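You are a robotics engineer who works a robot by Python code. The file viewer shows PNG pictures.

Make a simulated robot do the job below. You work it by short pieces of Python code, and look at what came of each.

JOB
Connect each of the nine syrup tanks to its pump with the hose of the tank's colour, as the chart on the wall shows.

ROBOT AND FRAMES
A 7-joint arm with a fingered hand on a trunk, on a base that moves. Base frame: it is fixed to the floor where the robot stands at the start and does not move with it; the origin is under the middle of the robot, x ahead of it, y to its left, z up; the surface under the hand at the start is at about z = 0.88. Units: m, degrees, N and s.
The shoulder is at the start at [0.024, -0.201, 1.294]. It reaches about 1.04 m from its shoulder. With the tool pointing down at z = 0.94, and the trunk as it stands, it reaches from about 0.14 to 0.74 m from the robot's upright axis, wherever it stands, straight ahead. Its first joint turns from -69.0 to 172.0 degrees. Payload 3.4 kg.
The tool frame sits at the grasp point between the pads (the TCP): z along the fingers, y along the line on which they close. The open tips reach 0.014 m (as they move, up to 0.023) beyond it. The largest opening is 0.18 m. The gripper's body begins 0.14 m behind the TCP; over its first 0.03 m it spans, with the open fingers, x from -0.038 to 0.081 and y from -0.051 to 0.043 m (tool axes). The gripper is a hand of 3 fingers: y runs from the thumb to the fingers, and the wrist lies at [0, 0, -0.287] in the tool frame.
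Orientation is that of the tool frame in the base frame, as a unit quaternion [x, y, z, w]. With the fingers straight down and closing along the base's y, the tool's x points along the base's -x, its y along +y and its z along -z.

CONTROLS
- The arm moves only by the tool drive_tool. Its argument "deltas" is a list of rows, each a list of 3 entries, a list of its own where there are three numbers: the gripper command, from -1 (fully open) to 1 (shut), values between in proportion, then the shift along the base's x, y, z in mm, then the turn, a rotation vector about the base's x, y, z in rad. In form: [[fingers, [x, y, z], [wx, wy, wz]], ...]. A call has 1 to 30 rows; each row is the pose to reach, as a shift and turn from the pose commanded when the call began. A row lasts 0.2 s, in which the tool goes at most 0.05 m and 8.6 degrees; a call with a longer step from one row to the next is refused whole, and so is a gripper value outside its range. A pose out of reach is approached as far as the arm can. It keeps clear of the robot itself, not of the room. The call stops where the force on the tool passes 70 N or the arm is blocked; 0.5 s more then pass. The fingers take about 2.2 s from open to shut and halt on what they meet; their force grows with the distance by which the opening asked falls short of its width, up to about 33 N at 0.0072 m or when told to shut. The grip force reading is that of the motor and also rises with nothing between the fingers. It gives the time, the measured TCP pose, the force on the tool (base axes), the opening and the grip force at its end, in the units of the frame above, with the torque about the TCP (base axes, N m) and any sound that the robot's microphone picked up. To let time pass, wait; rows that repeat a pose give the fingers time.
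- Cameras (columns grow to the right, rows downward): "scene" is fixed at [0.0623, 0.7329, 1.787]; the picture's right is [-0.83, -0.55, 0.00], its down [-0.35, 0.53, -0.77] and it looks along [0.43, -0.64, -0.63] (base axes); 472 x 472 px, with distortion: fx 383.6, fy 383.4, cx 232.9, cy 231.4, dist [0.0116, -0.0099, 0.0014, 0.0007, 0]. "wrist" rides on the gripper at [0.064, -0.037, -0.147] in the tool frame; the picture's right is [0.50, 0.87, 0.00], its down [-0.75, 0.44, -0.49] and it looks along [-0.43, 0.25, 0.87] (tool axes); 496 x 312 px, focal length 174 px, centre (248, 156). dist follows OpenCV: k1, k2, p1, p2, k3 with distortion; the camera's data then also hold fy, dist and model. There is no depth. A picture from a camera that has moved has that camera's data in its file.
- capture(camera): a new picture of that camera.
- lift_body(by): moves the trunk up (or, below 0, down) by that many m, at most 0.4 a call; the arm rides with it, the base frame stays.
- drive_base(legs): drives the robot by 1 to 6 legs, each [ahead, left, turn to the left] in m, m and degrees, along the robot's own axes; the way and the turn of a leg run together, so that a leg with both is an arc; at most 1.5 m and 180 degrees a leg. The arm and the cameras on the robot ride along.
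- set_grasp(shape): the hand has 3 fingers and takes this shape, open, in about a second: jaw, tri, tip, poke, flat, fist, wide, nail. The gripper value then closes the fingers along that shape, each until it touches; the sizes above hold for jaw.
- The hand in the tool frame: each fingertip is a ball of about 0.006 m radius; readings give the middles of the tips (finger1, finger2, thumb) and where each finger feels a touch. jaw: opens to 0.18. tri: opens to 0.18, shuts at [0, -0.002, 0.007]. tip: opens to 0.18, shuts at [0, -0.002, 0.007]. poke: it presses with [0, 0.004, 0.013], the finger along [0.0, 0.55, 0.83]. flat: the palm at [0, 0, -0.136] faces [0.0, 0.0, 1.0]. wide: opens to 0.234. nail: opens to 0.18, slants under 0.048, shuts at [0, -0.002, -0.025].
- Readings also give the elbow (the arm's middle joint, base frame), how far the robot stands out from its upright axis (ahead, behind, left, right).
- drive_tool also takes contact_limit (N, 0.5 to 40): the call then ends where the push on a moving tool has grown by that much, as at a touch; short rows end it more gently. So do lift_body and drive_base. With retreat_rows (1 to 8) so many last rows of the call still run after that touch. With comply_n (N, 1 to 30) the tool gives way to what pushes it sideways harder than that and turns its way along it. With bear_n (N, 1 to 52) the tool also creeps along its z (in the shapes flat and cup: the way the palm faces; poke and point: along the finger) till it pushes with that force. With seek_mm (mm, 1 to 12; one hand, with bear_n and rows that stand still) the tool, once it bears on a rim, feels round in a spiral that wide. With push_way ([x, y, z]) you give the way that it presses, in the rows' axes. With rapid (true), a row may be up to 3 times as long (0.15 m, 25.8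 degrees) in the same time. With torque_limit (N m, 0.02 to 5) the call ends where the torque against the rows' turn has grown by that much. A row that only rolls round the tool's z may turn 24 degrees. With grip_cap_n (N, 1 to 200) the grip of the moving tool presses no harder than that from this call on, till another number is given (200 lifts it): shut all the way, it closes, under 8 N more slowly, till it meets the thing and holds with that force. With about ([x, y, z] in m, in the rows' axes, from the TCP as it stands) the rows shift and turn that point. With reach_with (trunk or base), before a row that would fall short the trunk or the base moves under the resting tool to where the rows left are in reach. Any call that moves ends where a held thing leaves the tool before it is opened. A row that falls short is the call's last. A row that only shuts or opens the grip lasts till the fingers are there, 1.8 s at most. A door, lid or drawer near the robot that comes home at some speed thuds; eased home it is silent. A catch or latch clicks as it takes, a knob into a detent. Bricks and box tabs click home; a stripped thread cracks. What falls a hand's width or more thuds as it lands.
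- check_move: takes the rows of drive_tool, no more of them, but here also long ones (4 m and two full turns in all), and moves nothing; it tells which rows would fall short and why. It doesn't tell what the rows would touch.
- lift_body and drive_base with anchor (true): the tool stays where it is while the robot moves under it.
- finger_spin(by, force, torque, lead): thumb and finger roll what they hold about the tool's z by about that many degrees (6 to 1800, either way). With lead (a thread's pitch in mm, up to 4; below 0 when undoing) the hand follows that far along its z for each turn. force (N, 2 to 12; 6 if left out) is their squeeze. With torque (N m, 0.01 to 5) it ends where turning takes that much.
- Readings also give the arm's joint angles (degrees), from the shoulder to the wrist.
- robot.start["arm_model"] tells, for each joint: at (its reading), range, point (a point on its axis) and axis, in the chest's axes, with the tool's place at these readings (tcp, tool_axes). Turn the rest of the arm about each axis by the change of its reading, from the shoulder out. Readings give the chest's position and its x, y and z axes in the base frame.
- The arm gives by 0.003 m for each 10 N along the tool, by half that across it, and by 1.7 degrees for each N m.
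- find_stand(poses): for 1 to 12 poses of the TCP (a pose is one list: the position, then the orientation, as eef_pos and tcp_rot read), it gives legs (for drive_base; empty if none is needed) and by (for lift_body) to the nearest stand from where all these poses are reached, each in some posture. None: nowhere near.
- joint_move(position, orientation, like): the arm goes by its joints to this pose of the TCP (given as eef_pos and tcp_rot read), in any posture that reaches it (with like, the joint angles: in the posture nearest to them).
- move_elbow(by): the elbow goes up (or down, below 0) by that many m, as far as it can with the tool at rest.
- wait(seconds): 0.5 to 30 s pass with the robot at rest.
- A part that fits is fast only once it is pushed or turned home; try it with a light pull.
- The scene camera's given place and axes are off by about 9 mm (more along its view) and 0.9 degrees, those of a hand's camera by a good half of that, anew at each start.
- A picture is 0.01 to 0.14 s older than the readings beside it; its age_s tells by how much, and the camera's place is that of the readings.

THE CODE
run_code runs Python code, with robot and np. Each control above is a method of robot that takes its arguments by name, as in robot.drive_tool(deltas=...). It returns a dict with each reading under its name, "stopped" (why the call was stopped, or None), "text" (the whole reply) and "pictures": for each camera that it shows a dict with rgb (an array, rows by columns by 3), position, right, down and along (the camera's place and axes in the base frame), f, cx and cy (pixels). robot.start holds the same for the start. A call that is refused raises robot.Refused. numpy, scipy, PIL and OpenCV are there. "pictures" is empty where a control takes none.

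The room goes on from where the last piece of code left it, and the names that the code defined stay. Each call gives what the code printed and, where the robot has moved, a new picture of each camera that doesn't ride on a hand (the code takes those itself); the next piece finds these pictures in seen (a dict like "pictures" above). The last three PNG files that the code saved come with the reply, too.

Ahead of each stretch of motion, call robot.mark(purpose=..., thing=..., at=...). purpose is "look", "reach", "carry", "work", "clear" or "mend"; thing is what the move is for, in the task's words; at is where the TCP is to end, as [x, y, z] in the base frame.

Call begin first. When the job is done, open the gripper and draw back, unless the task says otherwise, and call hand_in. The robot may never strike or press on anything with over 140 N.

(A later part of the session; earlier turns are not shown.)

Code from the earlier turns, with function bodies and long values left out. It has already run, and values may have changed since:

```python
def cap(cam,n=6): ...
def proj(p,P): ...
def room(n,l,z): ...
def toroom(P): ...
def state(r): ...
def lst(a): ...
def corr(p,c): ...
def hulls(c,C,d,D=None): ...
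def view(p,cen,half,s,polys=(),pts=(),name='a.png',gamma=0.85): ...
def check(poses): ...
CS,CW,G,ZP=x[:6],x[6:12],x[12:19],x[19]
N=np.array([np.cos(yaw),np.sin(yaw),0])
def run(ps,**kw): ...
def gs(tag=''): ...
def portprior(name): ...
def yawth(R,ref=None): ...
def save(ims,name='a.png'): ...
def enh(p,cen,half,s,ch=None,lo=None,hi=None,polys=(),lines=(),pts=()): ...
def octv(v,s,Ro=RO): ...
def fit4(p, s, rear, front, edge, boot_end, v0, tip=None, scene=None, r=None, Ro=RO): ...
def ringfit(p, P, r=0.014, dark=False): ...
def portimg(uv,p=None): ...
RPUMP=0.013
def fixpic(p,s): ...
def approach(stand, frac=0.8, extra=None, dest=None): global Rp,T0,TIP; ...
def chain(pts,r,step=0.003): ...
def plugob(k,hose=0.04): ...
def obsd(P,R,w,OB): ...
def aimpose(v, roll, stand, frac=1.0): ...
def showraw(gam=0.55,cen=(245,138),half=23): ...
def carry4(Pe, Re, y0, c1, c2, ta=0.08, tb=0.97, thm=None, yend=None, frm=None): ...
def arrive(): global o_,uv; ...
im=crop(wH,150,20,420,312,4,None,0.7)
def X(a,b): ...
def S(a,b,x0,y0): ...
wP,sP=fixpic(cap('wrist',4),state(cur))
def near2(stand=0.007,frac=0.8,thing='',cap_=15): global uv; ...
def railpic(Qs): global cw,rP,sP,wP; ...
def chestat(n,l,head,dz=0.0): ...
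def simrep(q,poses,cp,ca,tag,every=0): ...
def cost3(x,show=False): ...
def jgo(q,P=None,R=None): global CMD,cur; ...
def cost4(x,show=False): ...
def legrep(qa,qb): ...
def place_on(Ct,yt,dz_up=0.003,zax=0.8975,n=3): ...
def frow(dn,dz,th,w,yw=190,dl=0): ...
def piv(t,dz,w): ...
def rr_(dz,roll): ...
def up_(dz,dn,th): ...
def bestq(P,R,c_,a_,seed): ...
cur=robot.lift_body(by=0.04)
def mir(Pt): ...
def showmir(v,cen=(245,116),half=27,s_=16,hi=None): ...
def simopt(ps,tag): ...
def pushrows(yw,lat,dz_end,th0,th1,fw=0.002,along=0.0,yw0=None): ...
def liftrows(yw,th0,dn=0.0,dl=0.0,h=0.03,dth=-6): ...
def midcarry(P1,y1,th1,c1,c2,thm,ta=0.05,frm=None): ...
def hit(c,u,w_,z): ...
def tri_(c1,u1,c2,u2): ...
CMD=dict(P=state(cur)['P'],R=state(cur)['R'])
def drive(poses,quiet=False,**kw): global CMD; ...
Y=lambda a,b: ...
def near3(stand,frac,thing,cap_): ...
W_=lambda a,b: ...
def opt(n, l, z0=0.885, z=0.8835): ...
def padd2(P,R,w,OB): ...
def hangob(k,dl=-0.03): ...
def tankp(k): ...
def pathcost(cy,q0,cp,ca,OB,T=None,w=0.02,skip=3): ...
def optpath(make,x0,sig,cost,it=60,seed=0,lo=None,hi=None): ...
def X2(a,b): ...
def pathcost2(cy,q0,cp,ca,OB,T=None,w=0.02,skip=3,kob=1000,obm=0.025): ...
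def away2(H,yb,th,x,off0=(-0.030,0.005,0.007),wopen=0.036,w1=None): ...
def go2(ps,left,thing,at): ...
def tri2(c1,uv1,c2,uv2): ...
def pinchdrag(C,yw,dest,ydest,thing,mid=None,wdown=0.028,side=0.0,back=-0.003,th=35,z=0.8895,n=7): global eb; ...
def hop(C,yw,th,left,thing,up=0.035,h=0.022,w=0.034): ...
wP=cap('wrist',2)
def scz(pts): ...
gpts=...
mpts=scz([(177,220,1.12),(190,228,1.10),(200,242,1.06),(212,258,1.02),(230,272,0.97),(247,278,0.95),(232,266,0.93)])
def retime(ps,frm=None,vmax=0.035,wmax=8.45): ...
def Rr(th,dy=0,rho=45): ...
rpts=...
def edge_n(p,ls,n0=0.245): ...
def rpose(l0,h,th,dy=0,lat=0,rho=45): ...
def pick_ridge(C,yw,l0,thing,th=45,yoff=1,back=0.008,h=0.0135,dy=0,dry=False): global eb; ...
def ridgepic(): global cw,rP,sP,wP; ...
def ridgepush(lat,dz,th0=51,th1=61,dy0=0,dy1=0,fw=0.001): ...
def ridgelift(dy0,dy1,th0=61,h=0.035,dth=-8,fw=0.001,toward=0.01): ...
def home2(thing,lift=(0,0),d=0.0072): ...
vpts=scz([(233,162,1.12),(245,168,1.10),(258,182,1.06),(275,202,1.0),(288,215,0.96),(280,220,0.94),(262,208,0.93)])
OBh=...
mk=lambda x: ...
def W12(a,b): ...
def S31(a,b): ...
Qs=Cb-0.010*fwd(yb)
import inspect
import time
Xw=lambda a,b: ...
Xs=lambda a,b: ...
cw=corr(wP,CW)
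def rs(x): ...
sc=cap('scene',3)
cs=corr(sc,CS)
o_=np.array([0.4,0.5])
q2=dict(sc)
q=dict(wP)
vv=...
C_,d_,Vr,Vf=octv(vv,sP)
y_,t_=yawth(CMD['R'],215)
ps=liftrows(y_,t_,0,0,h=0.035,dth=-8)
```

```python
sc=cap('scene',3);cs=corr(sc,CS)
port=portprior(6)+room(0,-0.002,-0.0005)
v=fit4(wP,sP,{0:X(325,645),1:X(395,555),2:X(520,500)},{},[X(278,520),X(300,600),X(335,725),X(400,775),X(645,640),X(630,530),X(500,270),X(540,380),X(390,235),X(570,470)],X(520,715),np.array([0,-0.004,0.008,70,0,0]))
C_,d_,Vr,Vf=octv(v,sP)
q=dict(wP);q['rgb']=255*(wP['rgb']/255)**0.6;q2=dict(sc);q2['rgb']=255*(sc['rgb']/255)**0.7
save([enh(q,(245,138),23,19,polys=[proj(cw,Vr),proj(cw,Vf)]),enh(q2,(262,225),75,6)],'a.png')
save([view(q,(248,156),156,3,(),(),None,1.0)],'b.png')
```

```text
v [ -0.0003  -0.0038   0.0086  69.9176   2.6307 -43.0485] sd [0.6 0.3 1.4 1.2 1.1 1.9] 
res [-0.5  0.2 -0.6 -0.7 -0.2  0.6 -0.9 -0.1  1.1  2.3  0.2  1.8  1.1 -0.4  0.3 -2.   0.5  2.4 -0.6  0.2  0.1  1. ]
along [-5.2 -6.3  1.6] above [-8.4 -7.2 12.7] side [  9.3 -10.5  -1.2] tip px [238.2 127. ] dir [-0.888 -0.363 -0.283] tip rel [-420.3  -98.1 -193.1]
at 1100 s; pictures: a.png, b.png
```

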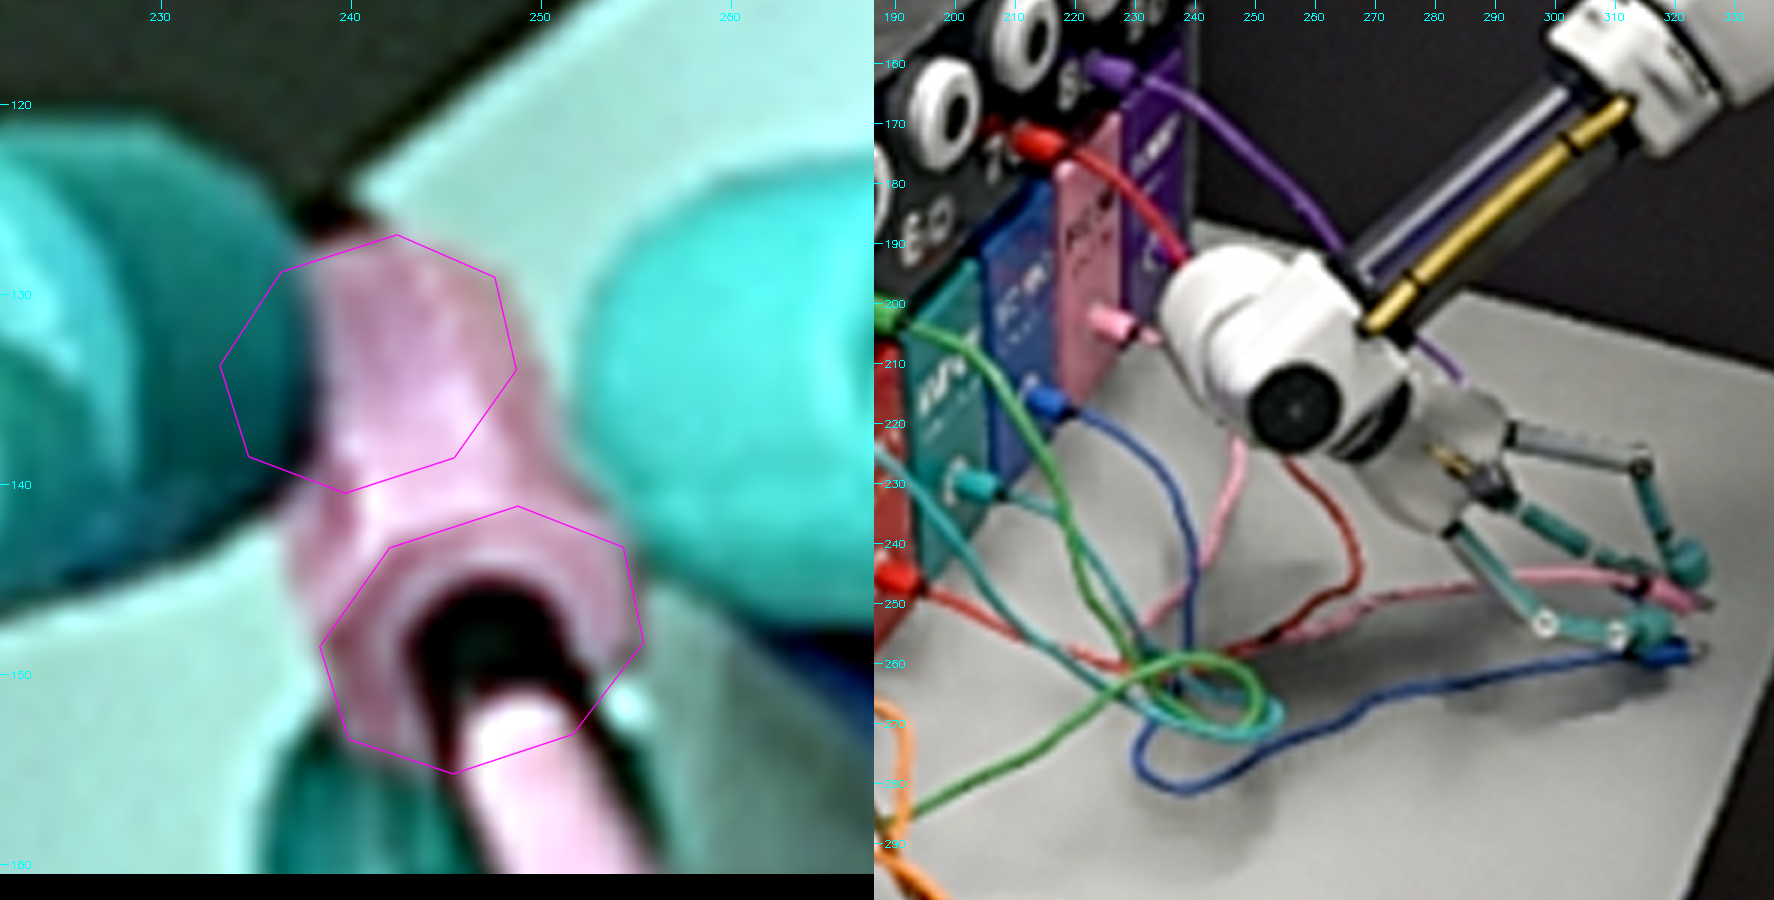

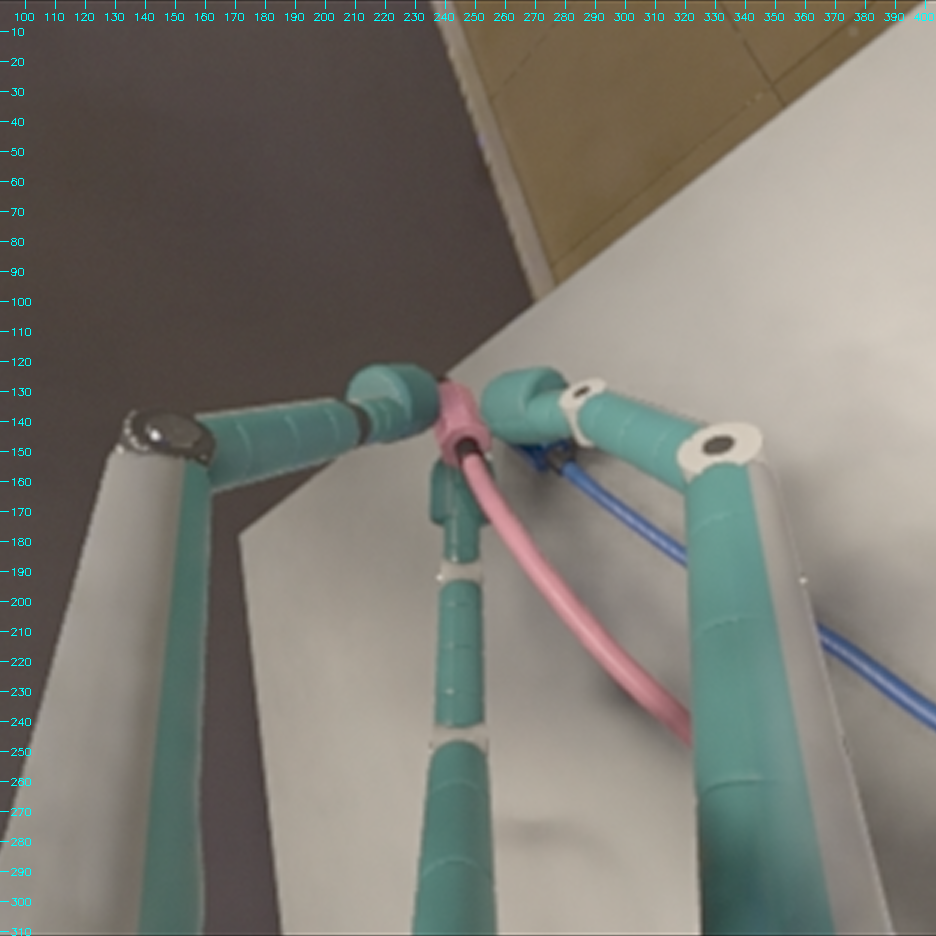

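```python
for nm in ['mpts','gpts','rpts','vpts']:
    a=np.array(globals()[nm]);print(nm,a.shape,toroom(a[:, :3])[::max(1,len(a)//9)].round(3).tolist() if a.shape[1]>=3 else a)
print(OBh.shape)
s=state(cur);print(s['q'],toroom(tankp(8)))
```

```text
mpts (7, 3) [[0.67, -0.007, 1.12], [0.632, -0.012, 1.1], [0.601, -0.011, 1.06], [0.559, -0.003, 1.02], [0.509, -0.019, 0.97], [0.461, -0.036, 0.95], [0.532, -0.081, 0.93]]
gpts (10, 3) [[0.673, -0.103, 1.12], [0.634, -0.105, 1.105], [0.598, -0.099, 1.06], [0.567, -0.075, 1.01], [0.526, -0.053, 0.97], [0.482, -0.054, 0.945], [0.473, -0.07, 0.96], [0.499, -0.069, 0.98], [0.532, -0.011, 0.98], [0.587, 0.056, 0.95]]
rpts (9, 3) [[0.667, -0.287, 1.12], [0.618, -0.279, 1.095], [0.578, -0.265, 1.055], [0.53, -0.234, 1.0], [0.475, -0.227, 0.96], [0.455, -0.205, 0.945], [0.483, -0.129, 0.94], [0.529, -0.076, 0.94], [0.605, -0.086, 0.94]]
vpts (7, 3) [[0.668, -0.377, 1.12], [0.626, -0.389, 1.1], [0.573, -0.383, 1.06], [0.501, -0.376, 1.0], [0.448, -0.375, 0.96], [0.471, -0.36, 0.94], [0.562, -0.413, 0.93]]
(283, 4)
[  32.    81.1  -72.4  102.9   89.2 -104.    19.5] [ 0.7017 -0.3644  0.9404]
at 1100 s; pictures: none, as the robot has not moved
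```

```python
OBh=np.vstack([plugob(k,0.02) for k in(4,5,7,8)]+[chain(list(p),0.005,0.012) for p in(mpts,gpts,rpts,vpts)])
print(OBh.shape)
va=v.copy();va[3]=76;va[4]=0
for roll in(0,20,35,50):
    Pe,Re=aimpose(va,roll,0.018);print(roll,round(obsd(Pe,Re,0.02,OBh),4),round(obsd(Pe+0.025*N,Re,0.02,OBh),4),round(obsd(Pe+0.025*N,Re,0.036,OBh),4),yawth(Re,370))
Pe,Re=aimpose(va,35,0.018);y0=214.2
mk=lambda x:carry4(Pe,Re,y0,room(*x[:3]),room(*x[3:6]),ta=x[6],tb=x[7],thm=x[8])
t0=time.time()
cy,xx=optpath(mk,[0.03,0.0,0.12,-0.14,0,0.02,0.08,0.9,45],[0.03,0.03,0.03,0.03,0.03,0.03,0.04,0.05,8],lambda p:pathcost2(p,s['q'],s['cp'],s['ca'],OBh,tankp(8)),it=60,lo=[-0.02,-0.1,0.03,-0.25,-0.12,-0.04,0.0,0.6,20],hi=[0.15,0.15,0.25,-0.05,0.12,0.12,0.3,0.98,70])
print(time.time()-t0)
cy=retime(cy);print(len(cy));print(check(cy[:30]).split('\nfingertips')[0][:300])
for P,R,g in cy[::2]: print(toroom(P).round(3),np.round(yawth(R,300)),round(obsd(P,R,0.02,OBh),3))
simrep(s['q'],cy,s['cp'],s['ca'],'carry',every=3)
```

```text
(230, 4)
0 0.0332 0.0254 0.0213 (np.float64(368.75093887731373), np.float64(76.0))
20 0.0317 0.0273 0.0215 (np.float64(368.75093887731373), np.float64(76.85994090162318))
35 0.0351 0.0333 0.0267 (np.float64(368.75093887731373), np.float64(78.56998636297048))
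50 0.0429 0.0407 0.036 (np.float64(368.75093887731373), np.float64(81.05394921208398))
[0.086, 0.038, 0.051, -0.087, -0.048, -0.017, 0.092, 0.842, 45.155] 5.56 {'n': 36, 'err': np.float64(0.0), 'mg': 6, 'cl': array([0.044, 0.037, 0.047, 0.331]), 'ob': np.float64(0.026), 'ez': np.float64(1.35), 'ln': np.float64(0.39), 'dT': np.float64(0.397), 'q': array([ 32., 103., -90., 105., -70., -49.,  23.]), 'iob': 28}
37.59913754463196
24
every row is in reach
[ 0.322 -0.268  0.941] [214.  53.] 0.031
[ 0.351 -0.259  0.959] [221.  51.] 0.037
[ 0.376 -0.252  0.975] [237.  46.] 0.026
[ 0.404 -0.246  0.992] [254.  44.] 0.031
[ 0.432 -0.241  1.011] [271.  43.] 0.033
[ 0.462 -0.236  1.029] [287.  45.] 0.034
[ 0.495 -0.23   1.049] [302.  48.] 0.033
[ 0.527 -0.224  1.067] [317.  53.] 0.034
[ 0.555 -0.218  1.082] [333.  61.] 0.031
[ 0.58  -0.212  1.094] [349.  69.] 0.032
[ 0.606 -0.204  1.105] [367.  78.] 0.027
[ 0.644 -0.189  1.118] [369.  79.] 0.032
carry end [ 31. 103. -89. 105. -70. -49.  23.] elb [ 0.2  -0.34  1.47] minmarg 6 maxerr 0.000 minelbz 1.35 maxstep 14
[[  35.   80.  -74.  101.   89. -104.   18.]
 [  45.   81.  -81.  110.   81. -106.   13.]
 [  50.   84.  -86.  123.   66. -107.    1.]
 [  51.   86.  -89.  131.   49. -106.  -16.]
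 [  46.   92.  -91.  137.   24.  -98.  -29.]
 [  36.  101.  -94.  136.   -8.  -78.  -25.]
 [  32.  106.  -97.  122.  -46.  -58.   -0.]
 [  31.  104.  -93.  106.  -72.  -52.   25.]]
at 1100 s; pictures: scene
```

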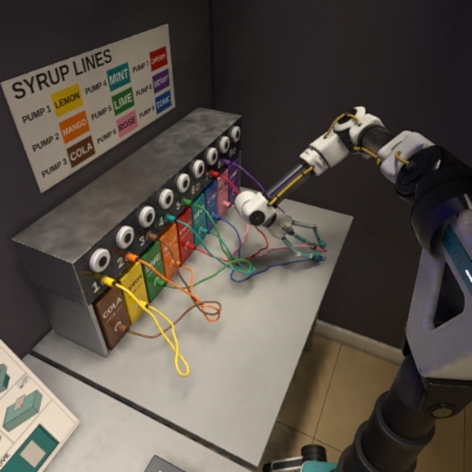

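```python
for x in([0.05,0.04,0.10,-0.11,-0.02,0.0,0.09,0.85,45],[0.05,0.05,0.10,-0.12,0.0,0.01,0.06,0.85,48],[0.04,0.05,0.09,-0.13,0.01,0.01,0.06,0.82,50]):
    p=mk(np.array(x));print(pathcost2(p,s['q'],s['cp'],s['ca'],OBh,tankp(8)));p=retime(p);print([round(obsd(P,R,0.02,OBh)*1e3) for P,R,g in p])
```

```text
(np.float64(10.892168931007799), {'n': 35, 'err': np.float64(0.0), 'mg': 1, 'cl': array([0.046, 0.037, 0.055, 0.34 ]), 'ob': np.float64(0.034), 'ez': np.float64(1.35), 'ln': np.float64(0.4), 'dT': np.float64(0.397), 'q': array([ 31., 103., -89., 105., -70., -49.,  23.]), 'iob': 31})
[35, 43, 53, 50, 51, 57, 61, 63, 66, 69, 69, 68, 68, 66, 66, 62, 58, 55, 55, 51, 46, 40, 35, 35, 35]
(np.float64(13.978682227014321), {'n': 34, 'err': np.float64(0.0025), 'mg': 0, 'cl': array([0.048, 0.038, 0.056, 0.347]), 'ob': np.float64(0.035), 'ez': np.float64(1.35), 'ln': np.float64(0.41), 'dT': np.float64(0.397), 'q': array([ 31., 103., -89., 105., -70., -49.,  23.]), 'iob': 33})
[35, 45, 51, 48, 52, 60, 63, 67, 72, 74, 75, 75, 76, 77, 74, 70, 67, 66, 61, 55, 48, 39, 36, 35]
(np.float64(19.22055828561477), {'n': 35, 'err': np.float64(0.0077), 'mg': 0, 'cl': array([0.048, 0.038, 0.053, 0.349]), 'ob': np.float64(0.035), 'ez': np.float64(1.35), 'ln': np.float64(0.41), 'dT': np.float64(0.398), 'q': array([ 30., 103., -89., 105., -70., -49.,  23.]), 'iob': 34})
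[36, 46, 50, 47, 50, 58, 62, 65, 70, 75, 76, 77, 79, 80, 81, 76, 72, 70, 68, 62, 56, 49, 40, 36, 35]
at 1100 s; pictures: none, as the robot has not moved
```

```python
cy,xx=optpath(mk,[0.065,0.035,0.09,-0.09,-0.035,-0.005,0.09,0.88,45],[0.02,0.02,0.02,0.02,0.02,0.02,0.04,0.04,6],lambda p:pathcost2(p,s['q'],s['cp'],s['ca'],OBh,tankp(8),obm=0.042,kob=600),it=45,lo=[-0.02,-0.1,0.03,-0.25,-0.12,-0.04,0.0,0.6,20],hi=[0.15,0.15,0.25,-0.05,0.12,0.12,0.3,0.98,70])
cy=retime(cy);print([round(obsd(P,R,0.02,OBh)*1e3) for P,R,g in cy]);t=check(cy[:30]);print(len(cy),t.split('\nfingertips')[0][:300])
qq=simrep(s['q'],cy,s['cp'],s['ca'],'carry')
ok='every row' in t and min(obsd(P,R,0.02,OBh) for P,R,g in cy)>0.03
if ok:
    robot.mark(purpose='carry',thing='pink hose plug to pump 6',at=lst(Pe))
    r=run(cy,grip_cap_n=7.5);gs('arrived');arrive()
```

```text
[0.074, 0.038, 0.125, -0.101, 0.002, -0.003, 0.096, 0.888, 44.185] 16.86 {'n': 35, 'err': np.float64(0.0), 'mg': 2, 'cl': array([0.046, 0.037, 0.058, 0.348]), 'ob': np.float64(0.035), 'ez': np.float64(1.35), 'ln': np.float64(0.41), 'dT': np.float64(0.397), 'q': array([ 34., 103., -92., 105., -71., -48.,  23.]), 'iob': 34}
[35, 42, 54, 51, 53, 60, 63, 65, 69, 70, 70, 69, 68, 70, 67, 64, 62, 63, 59, 54, 47, 38, 36, 35]
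24 every row is in reach
carry end [ 33. 103. -91. 105. -70. -48.  23.] elb [ 0.2  -0.34  1.46] minmarg 2 maxerr 0.000 minelbz 1.35 maxstep 14
t=1106.1 room [ 0.6478 -0.1856  1.1191] err [-2.3  0.1 -0.3] F [ 0.5 -0.2 -0.1] w 0.0197 gf 7.6 q [ 30 103 -90 107 -69 -50  21] elb [ 0.2  -0.34  1.47]  
      touch [[0.007, 0.0031, 0.005], [-0.0065, 0.0015, 0.0057], [-0.0001, -0.0122, 0.0073]] tips [[0.01, 0.0051, 0.0068], [-0.0099, 0.005, 0.0056], [-0.0002, -0.0163, 0.0058]]
   arrived F y 5.1 halfx 9.9  T y -16.3  dy 21.3 dz -0.4 gf 7.6 touch [True, True, True]  W [1.108  1.1197 1.131 ]
ring px [236.44 121.72] shift [-0.32  1.1 ] n 52 rms 0.36
wrist x0,y0 222 115 s19 | scene x0,y0 189 174 s36 offset 874
at 1107 s; pictures: scene, p.png, a.png, b.png
```

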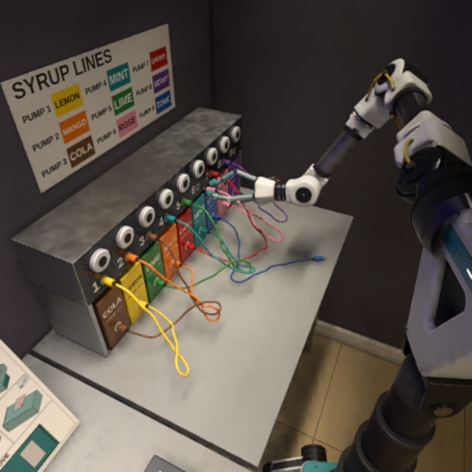

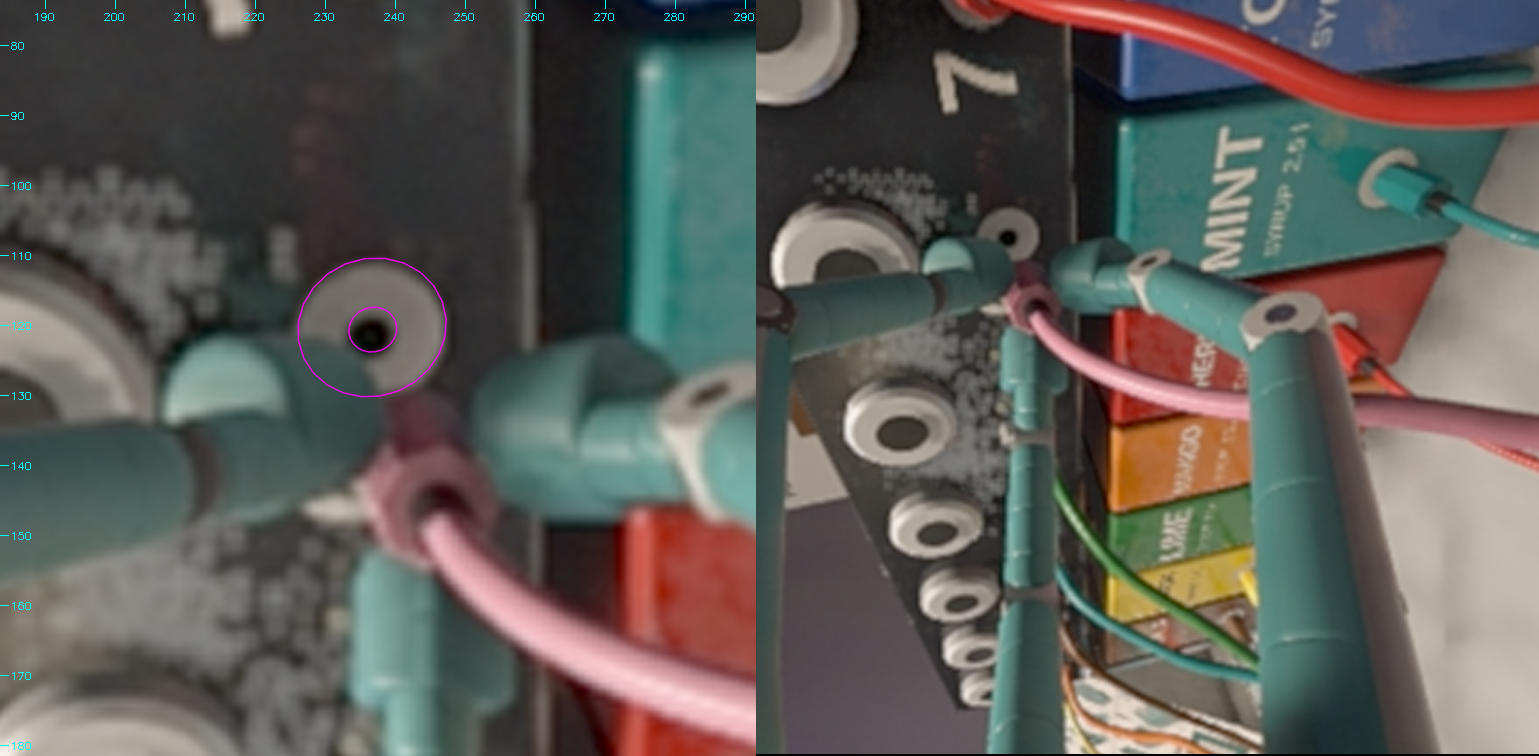

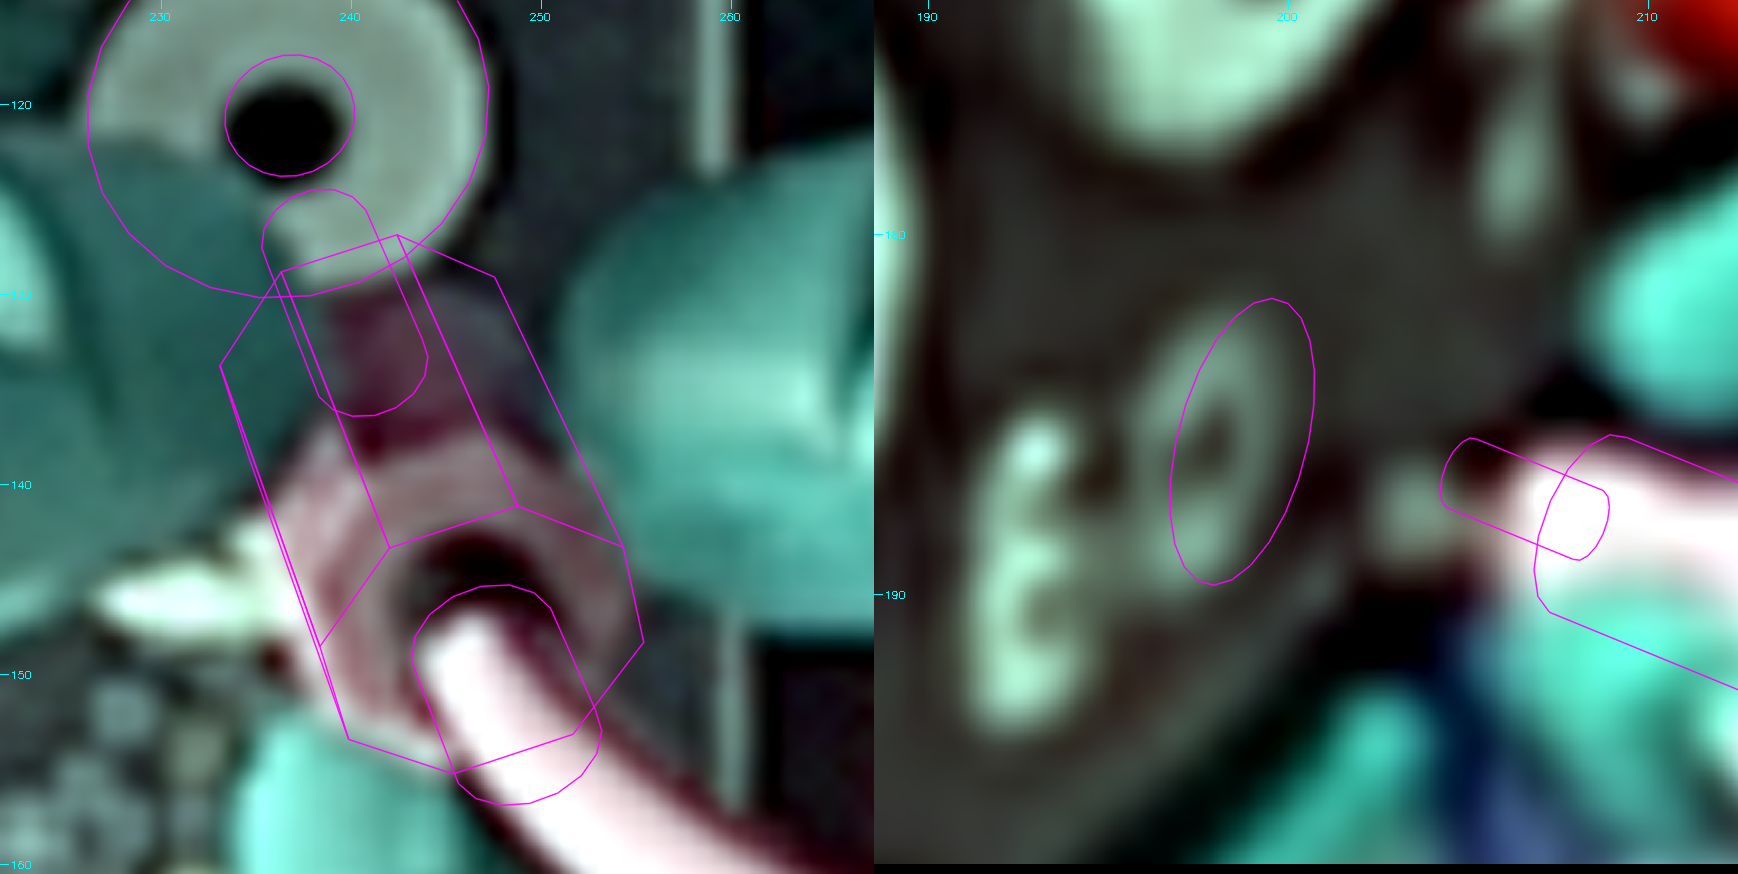

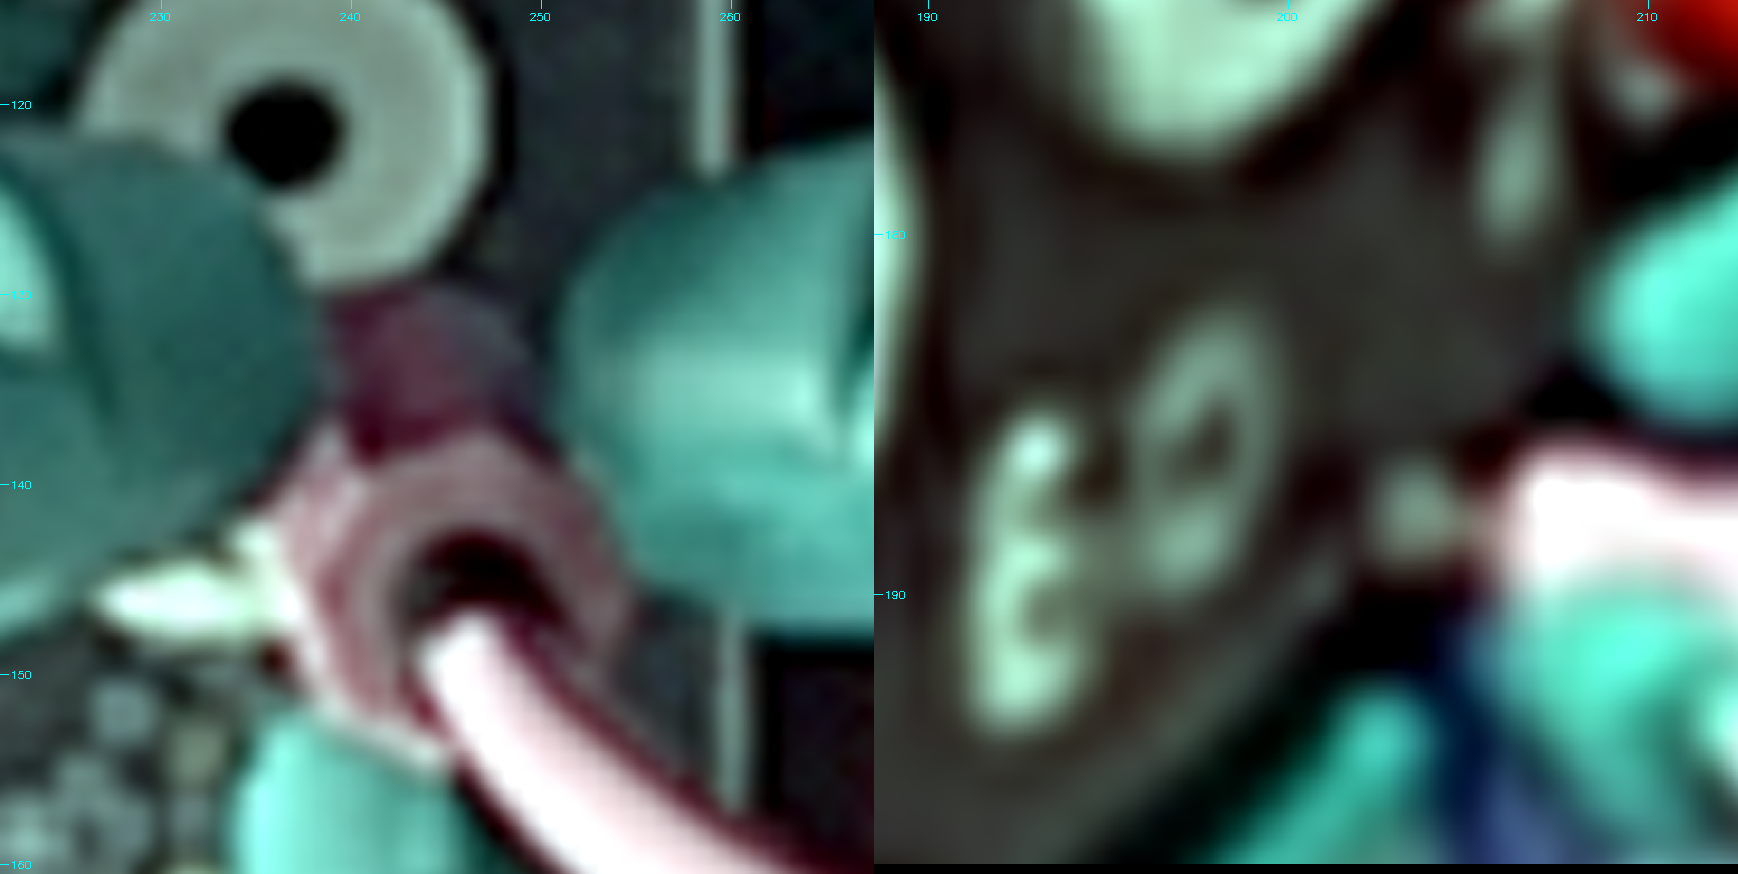

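```python
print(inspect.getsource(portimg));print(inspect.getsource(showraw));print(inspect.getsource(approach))
wq=fixpic(cap('wrist',4),state(cur));q=dict(wq);q['rgb']=255*(wq['rgb']/255)**0.5
im=wq['rgb'].astype(float);ch=im[...,0]-im[...,1];ch=np.clip((ch+10)*5,0,255);q3=dict(rgb=np.dstack([ch]*3))
save([enh(q,(245,138),23,19),view(q3,(245,138),23,19,(),(),None,1.0)],'a.png')
```

```text
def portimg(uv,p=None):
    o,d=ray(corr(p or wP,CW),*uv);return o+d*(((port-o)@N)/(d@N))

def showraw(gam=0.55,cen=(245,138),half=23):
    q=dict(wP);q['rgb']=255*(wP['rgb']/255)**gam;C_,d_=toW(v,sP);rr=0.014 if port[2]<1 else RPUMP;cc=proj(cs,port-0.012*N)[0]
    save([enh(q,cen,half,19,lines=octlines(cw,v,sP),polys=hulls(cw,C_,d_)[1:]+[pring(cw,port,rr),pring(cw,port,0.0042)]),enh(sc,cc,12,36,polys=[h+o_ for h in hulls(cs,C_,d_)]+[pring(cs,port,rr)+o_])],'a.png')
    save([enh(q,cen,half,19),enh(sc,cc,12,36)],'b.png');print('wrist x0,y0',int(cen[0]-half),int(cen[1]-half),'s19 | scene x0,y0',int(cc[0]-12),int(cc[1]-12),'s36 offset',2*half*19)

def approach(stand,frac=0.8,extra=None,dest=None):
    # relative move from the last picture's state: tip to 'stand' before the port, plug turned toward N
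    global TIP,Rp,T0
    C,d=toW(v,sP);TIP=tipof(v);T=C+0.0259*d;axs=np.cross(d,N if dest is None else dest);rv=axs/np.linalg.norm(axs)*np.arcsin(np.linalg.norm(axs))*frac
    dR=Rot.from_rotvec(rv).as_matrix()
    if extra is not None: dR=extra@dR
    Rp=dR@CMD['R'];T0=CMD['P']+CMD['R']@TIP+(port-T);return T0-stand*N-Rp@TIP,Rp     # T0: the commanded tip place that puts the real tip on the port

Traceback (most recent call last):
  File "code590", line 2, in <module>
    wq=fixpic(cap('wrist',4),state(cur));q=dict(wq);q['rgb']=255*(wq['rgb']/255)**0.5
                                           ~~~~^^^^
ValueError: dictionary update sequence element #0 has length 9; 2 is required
at 1110 s; pictures: none, as the robot has not moved
```

```python
wP,sP=wq;rP=cur;cw=corr(wP,CW);q=dict(wP);q['rgb']=255*(wP['rgb']/255)**0.45
im=wP['rgb'].astype(float);ch=(im[...,0]-im[...,1])/(im.mean(2)+8);ch=np.clip((ch+0.15)*330,0,255);q3=dict(rgb=np.dstack([ch]*3))
save([enh(q,(245,138),23,19),view(q3,(245,138),23,19,(),(),None,1.0)],'a.png')
```

```text
at 1110 s; pictures: a.png
```

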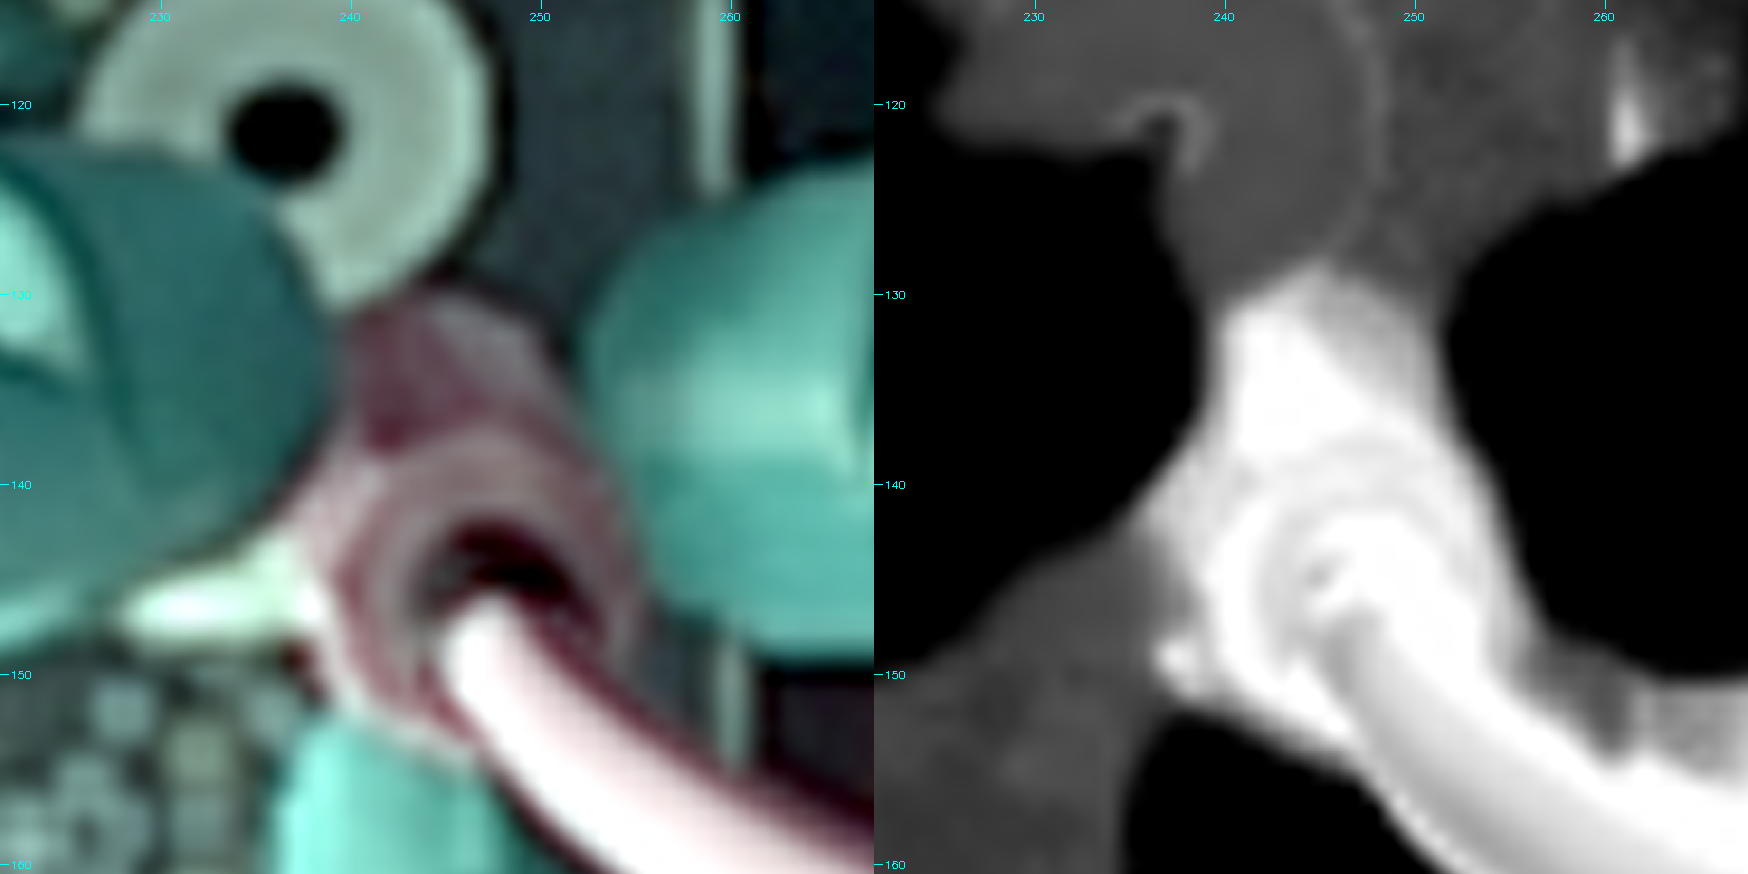

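```python
uv=ringfit(wP,port,RPUMP,dark=True);port=portimg(uv);print(toroom(port).round(4))
o_=np.array(S(1205,447,189,174))-proj(cs,port)[0];print(o_)
v=fit4(wP,sP,{0:X(338,585),1:X(385,462),2:X(510,422)},{2:X(425,283),3:X(530,312)},[X(285,530),X(305,630),X(345,715),X(450,768),X(642,620),X(612,480),X(570,400),X(370,305)],X(505,645),v,scene=lambda C,d:list((proj(cs,C+0.021*d)[0]+o_-S(1420,512,189,174))/0.6)+list((proj(cs,C+0.0124*d)[0]+o_-S(1515,545,189,174))/0.8))
showraw()
```

```text
ring px [236.49 121.67] shift [-0.3  1. ] n 52 rms 0.16
[ 0.7033 -0.1852  1.1213]
[-0.6765  0.0116]
v [ -0.0005  -0.0028   0.0092  81.27    -8.1641 -43.7403] sd [0.5 0.3 1.1 0.8 0.8 1.6] 
res [-2.6 -0.1 -0.3  1.2  0.1  1.6 -0.  -0.5 -0.9  2.8 -0.   1.9  1.9  2.   0.1  0.1  0.8 -1.4  0.6  1.5  1.   1.6  0.6  0.6 -1.2  0.9 -0.3  1.8]
along [-4.8 -3.2 -1.2] above [-7.5 -7.2 13.8] side [  8.7 -11.2  -1.1] tip px [240.6 132.7] dir [0.987 0.162 0.006] tip rel [-20.7   4.2  -1.3]
wrist x0,y0 222 115 s19 | scene x0,y0 189 174 s36 offset 874
at 1110 s; pictures: a.png, b.png
```

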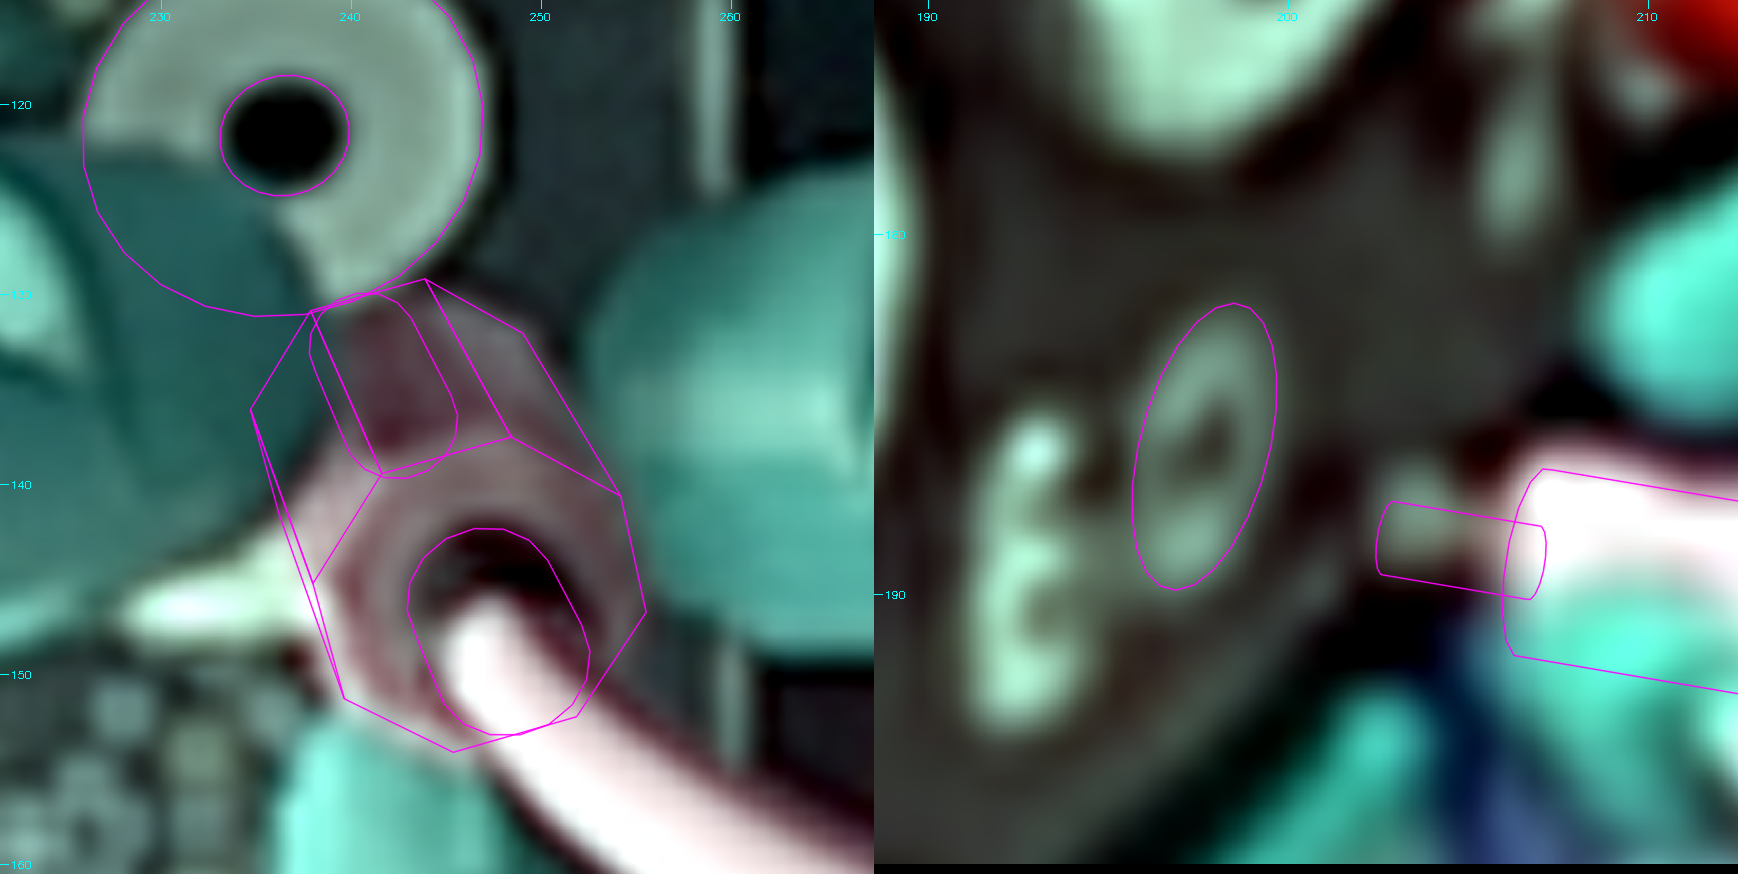

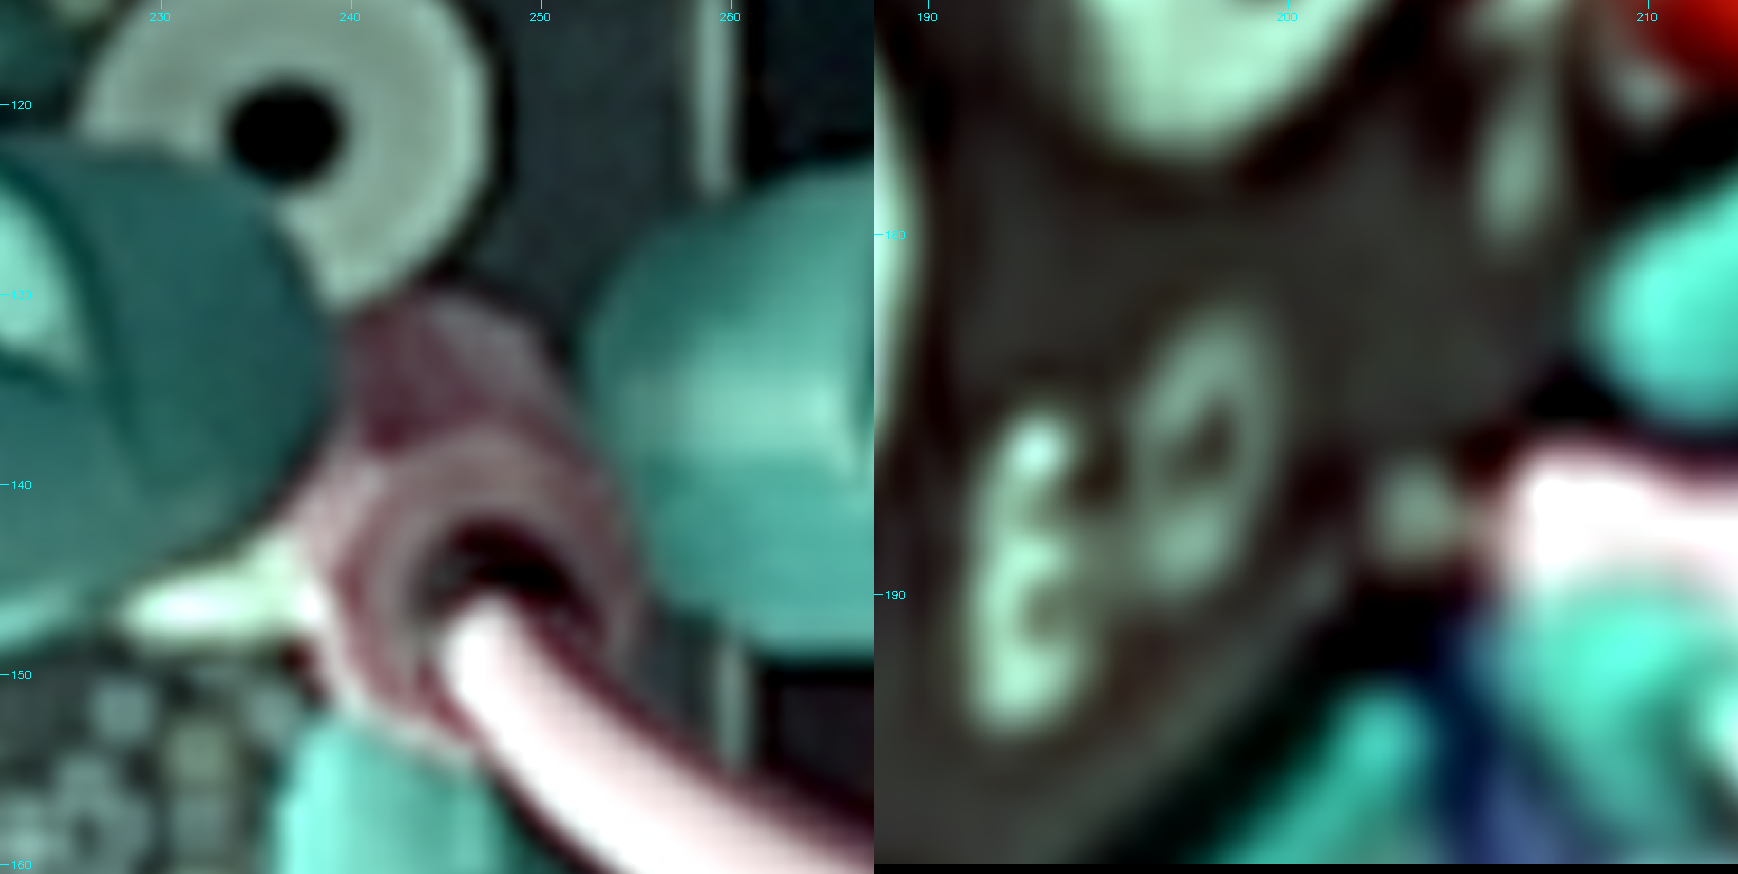

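```python
P_,R_=approach(0.008,0.8);print(obsd(P_,R_,0.02,OBh),obsd(P_+0.02*N,R_,0.02,OBh))
near2(0.008,0.8,'pink hose plug into pump 6',cap_=11)
```

```text
0.03128357170286716 0.027632916356003432
t=1111.1 room [ 0.6627 -0.185   1.12  ] err [ 0.2  0.4 -0.8] F [-0.1 -0.2 -0.6] w 0.0188 gf 11.0 q [ 31 100 -89 111 -55 -55   9] elb [ 0.21 -0.34  1.45]  
      touch [[0.0069, 0.0054, 0.0055], [-0.0049, 0.0042, 0.0066], [-0.0002, -0.0099, 0.0056]] tips [[0.0089, 0.007, 0.006], [-0.007, 0.0071, 0.0047], [-0.0003, -0.0135, 0.0056]]
   near F y 7.1 halfx 8.0  T y -13.5  dy 20.6 dz 0.2 gf 11.0 touch [True, True, True]  W [1.1081 1.1175 1.1297]
ring px [239.99 130.41] shift [ 0.75 -0.73] n 29 rms 0.11
wrist x0,y0 222 115 s19 | scene x0,y0 189 174 s36 offset 874
at 1112 s; pictures: scene, p.png, a.png, b.png
```

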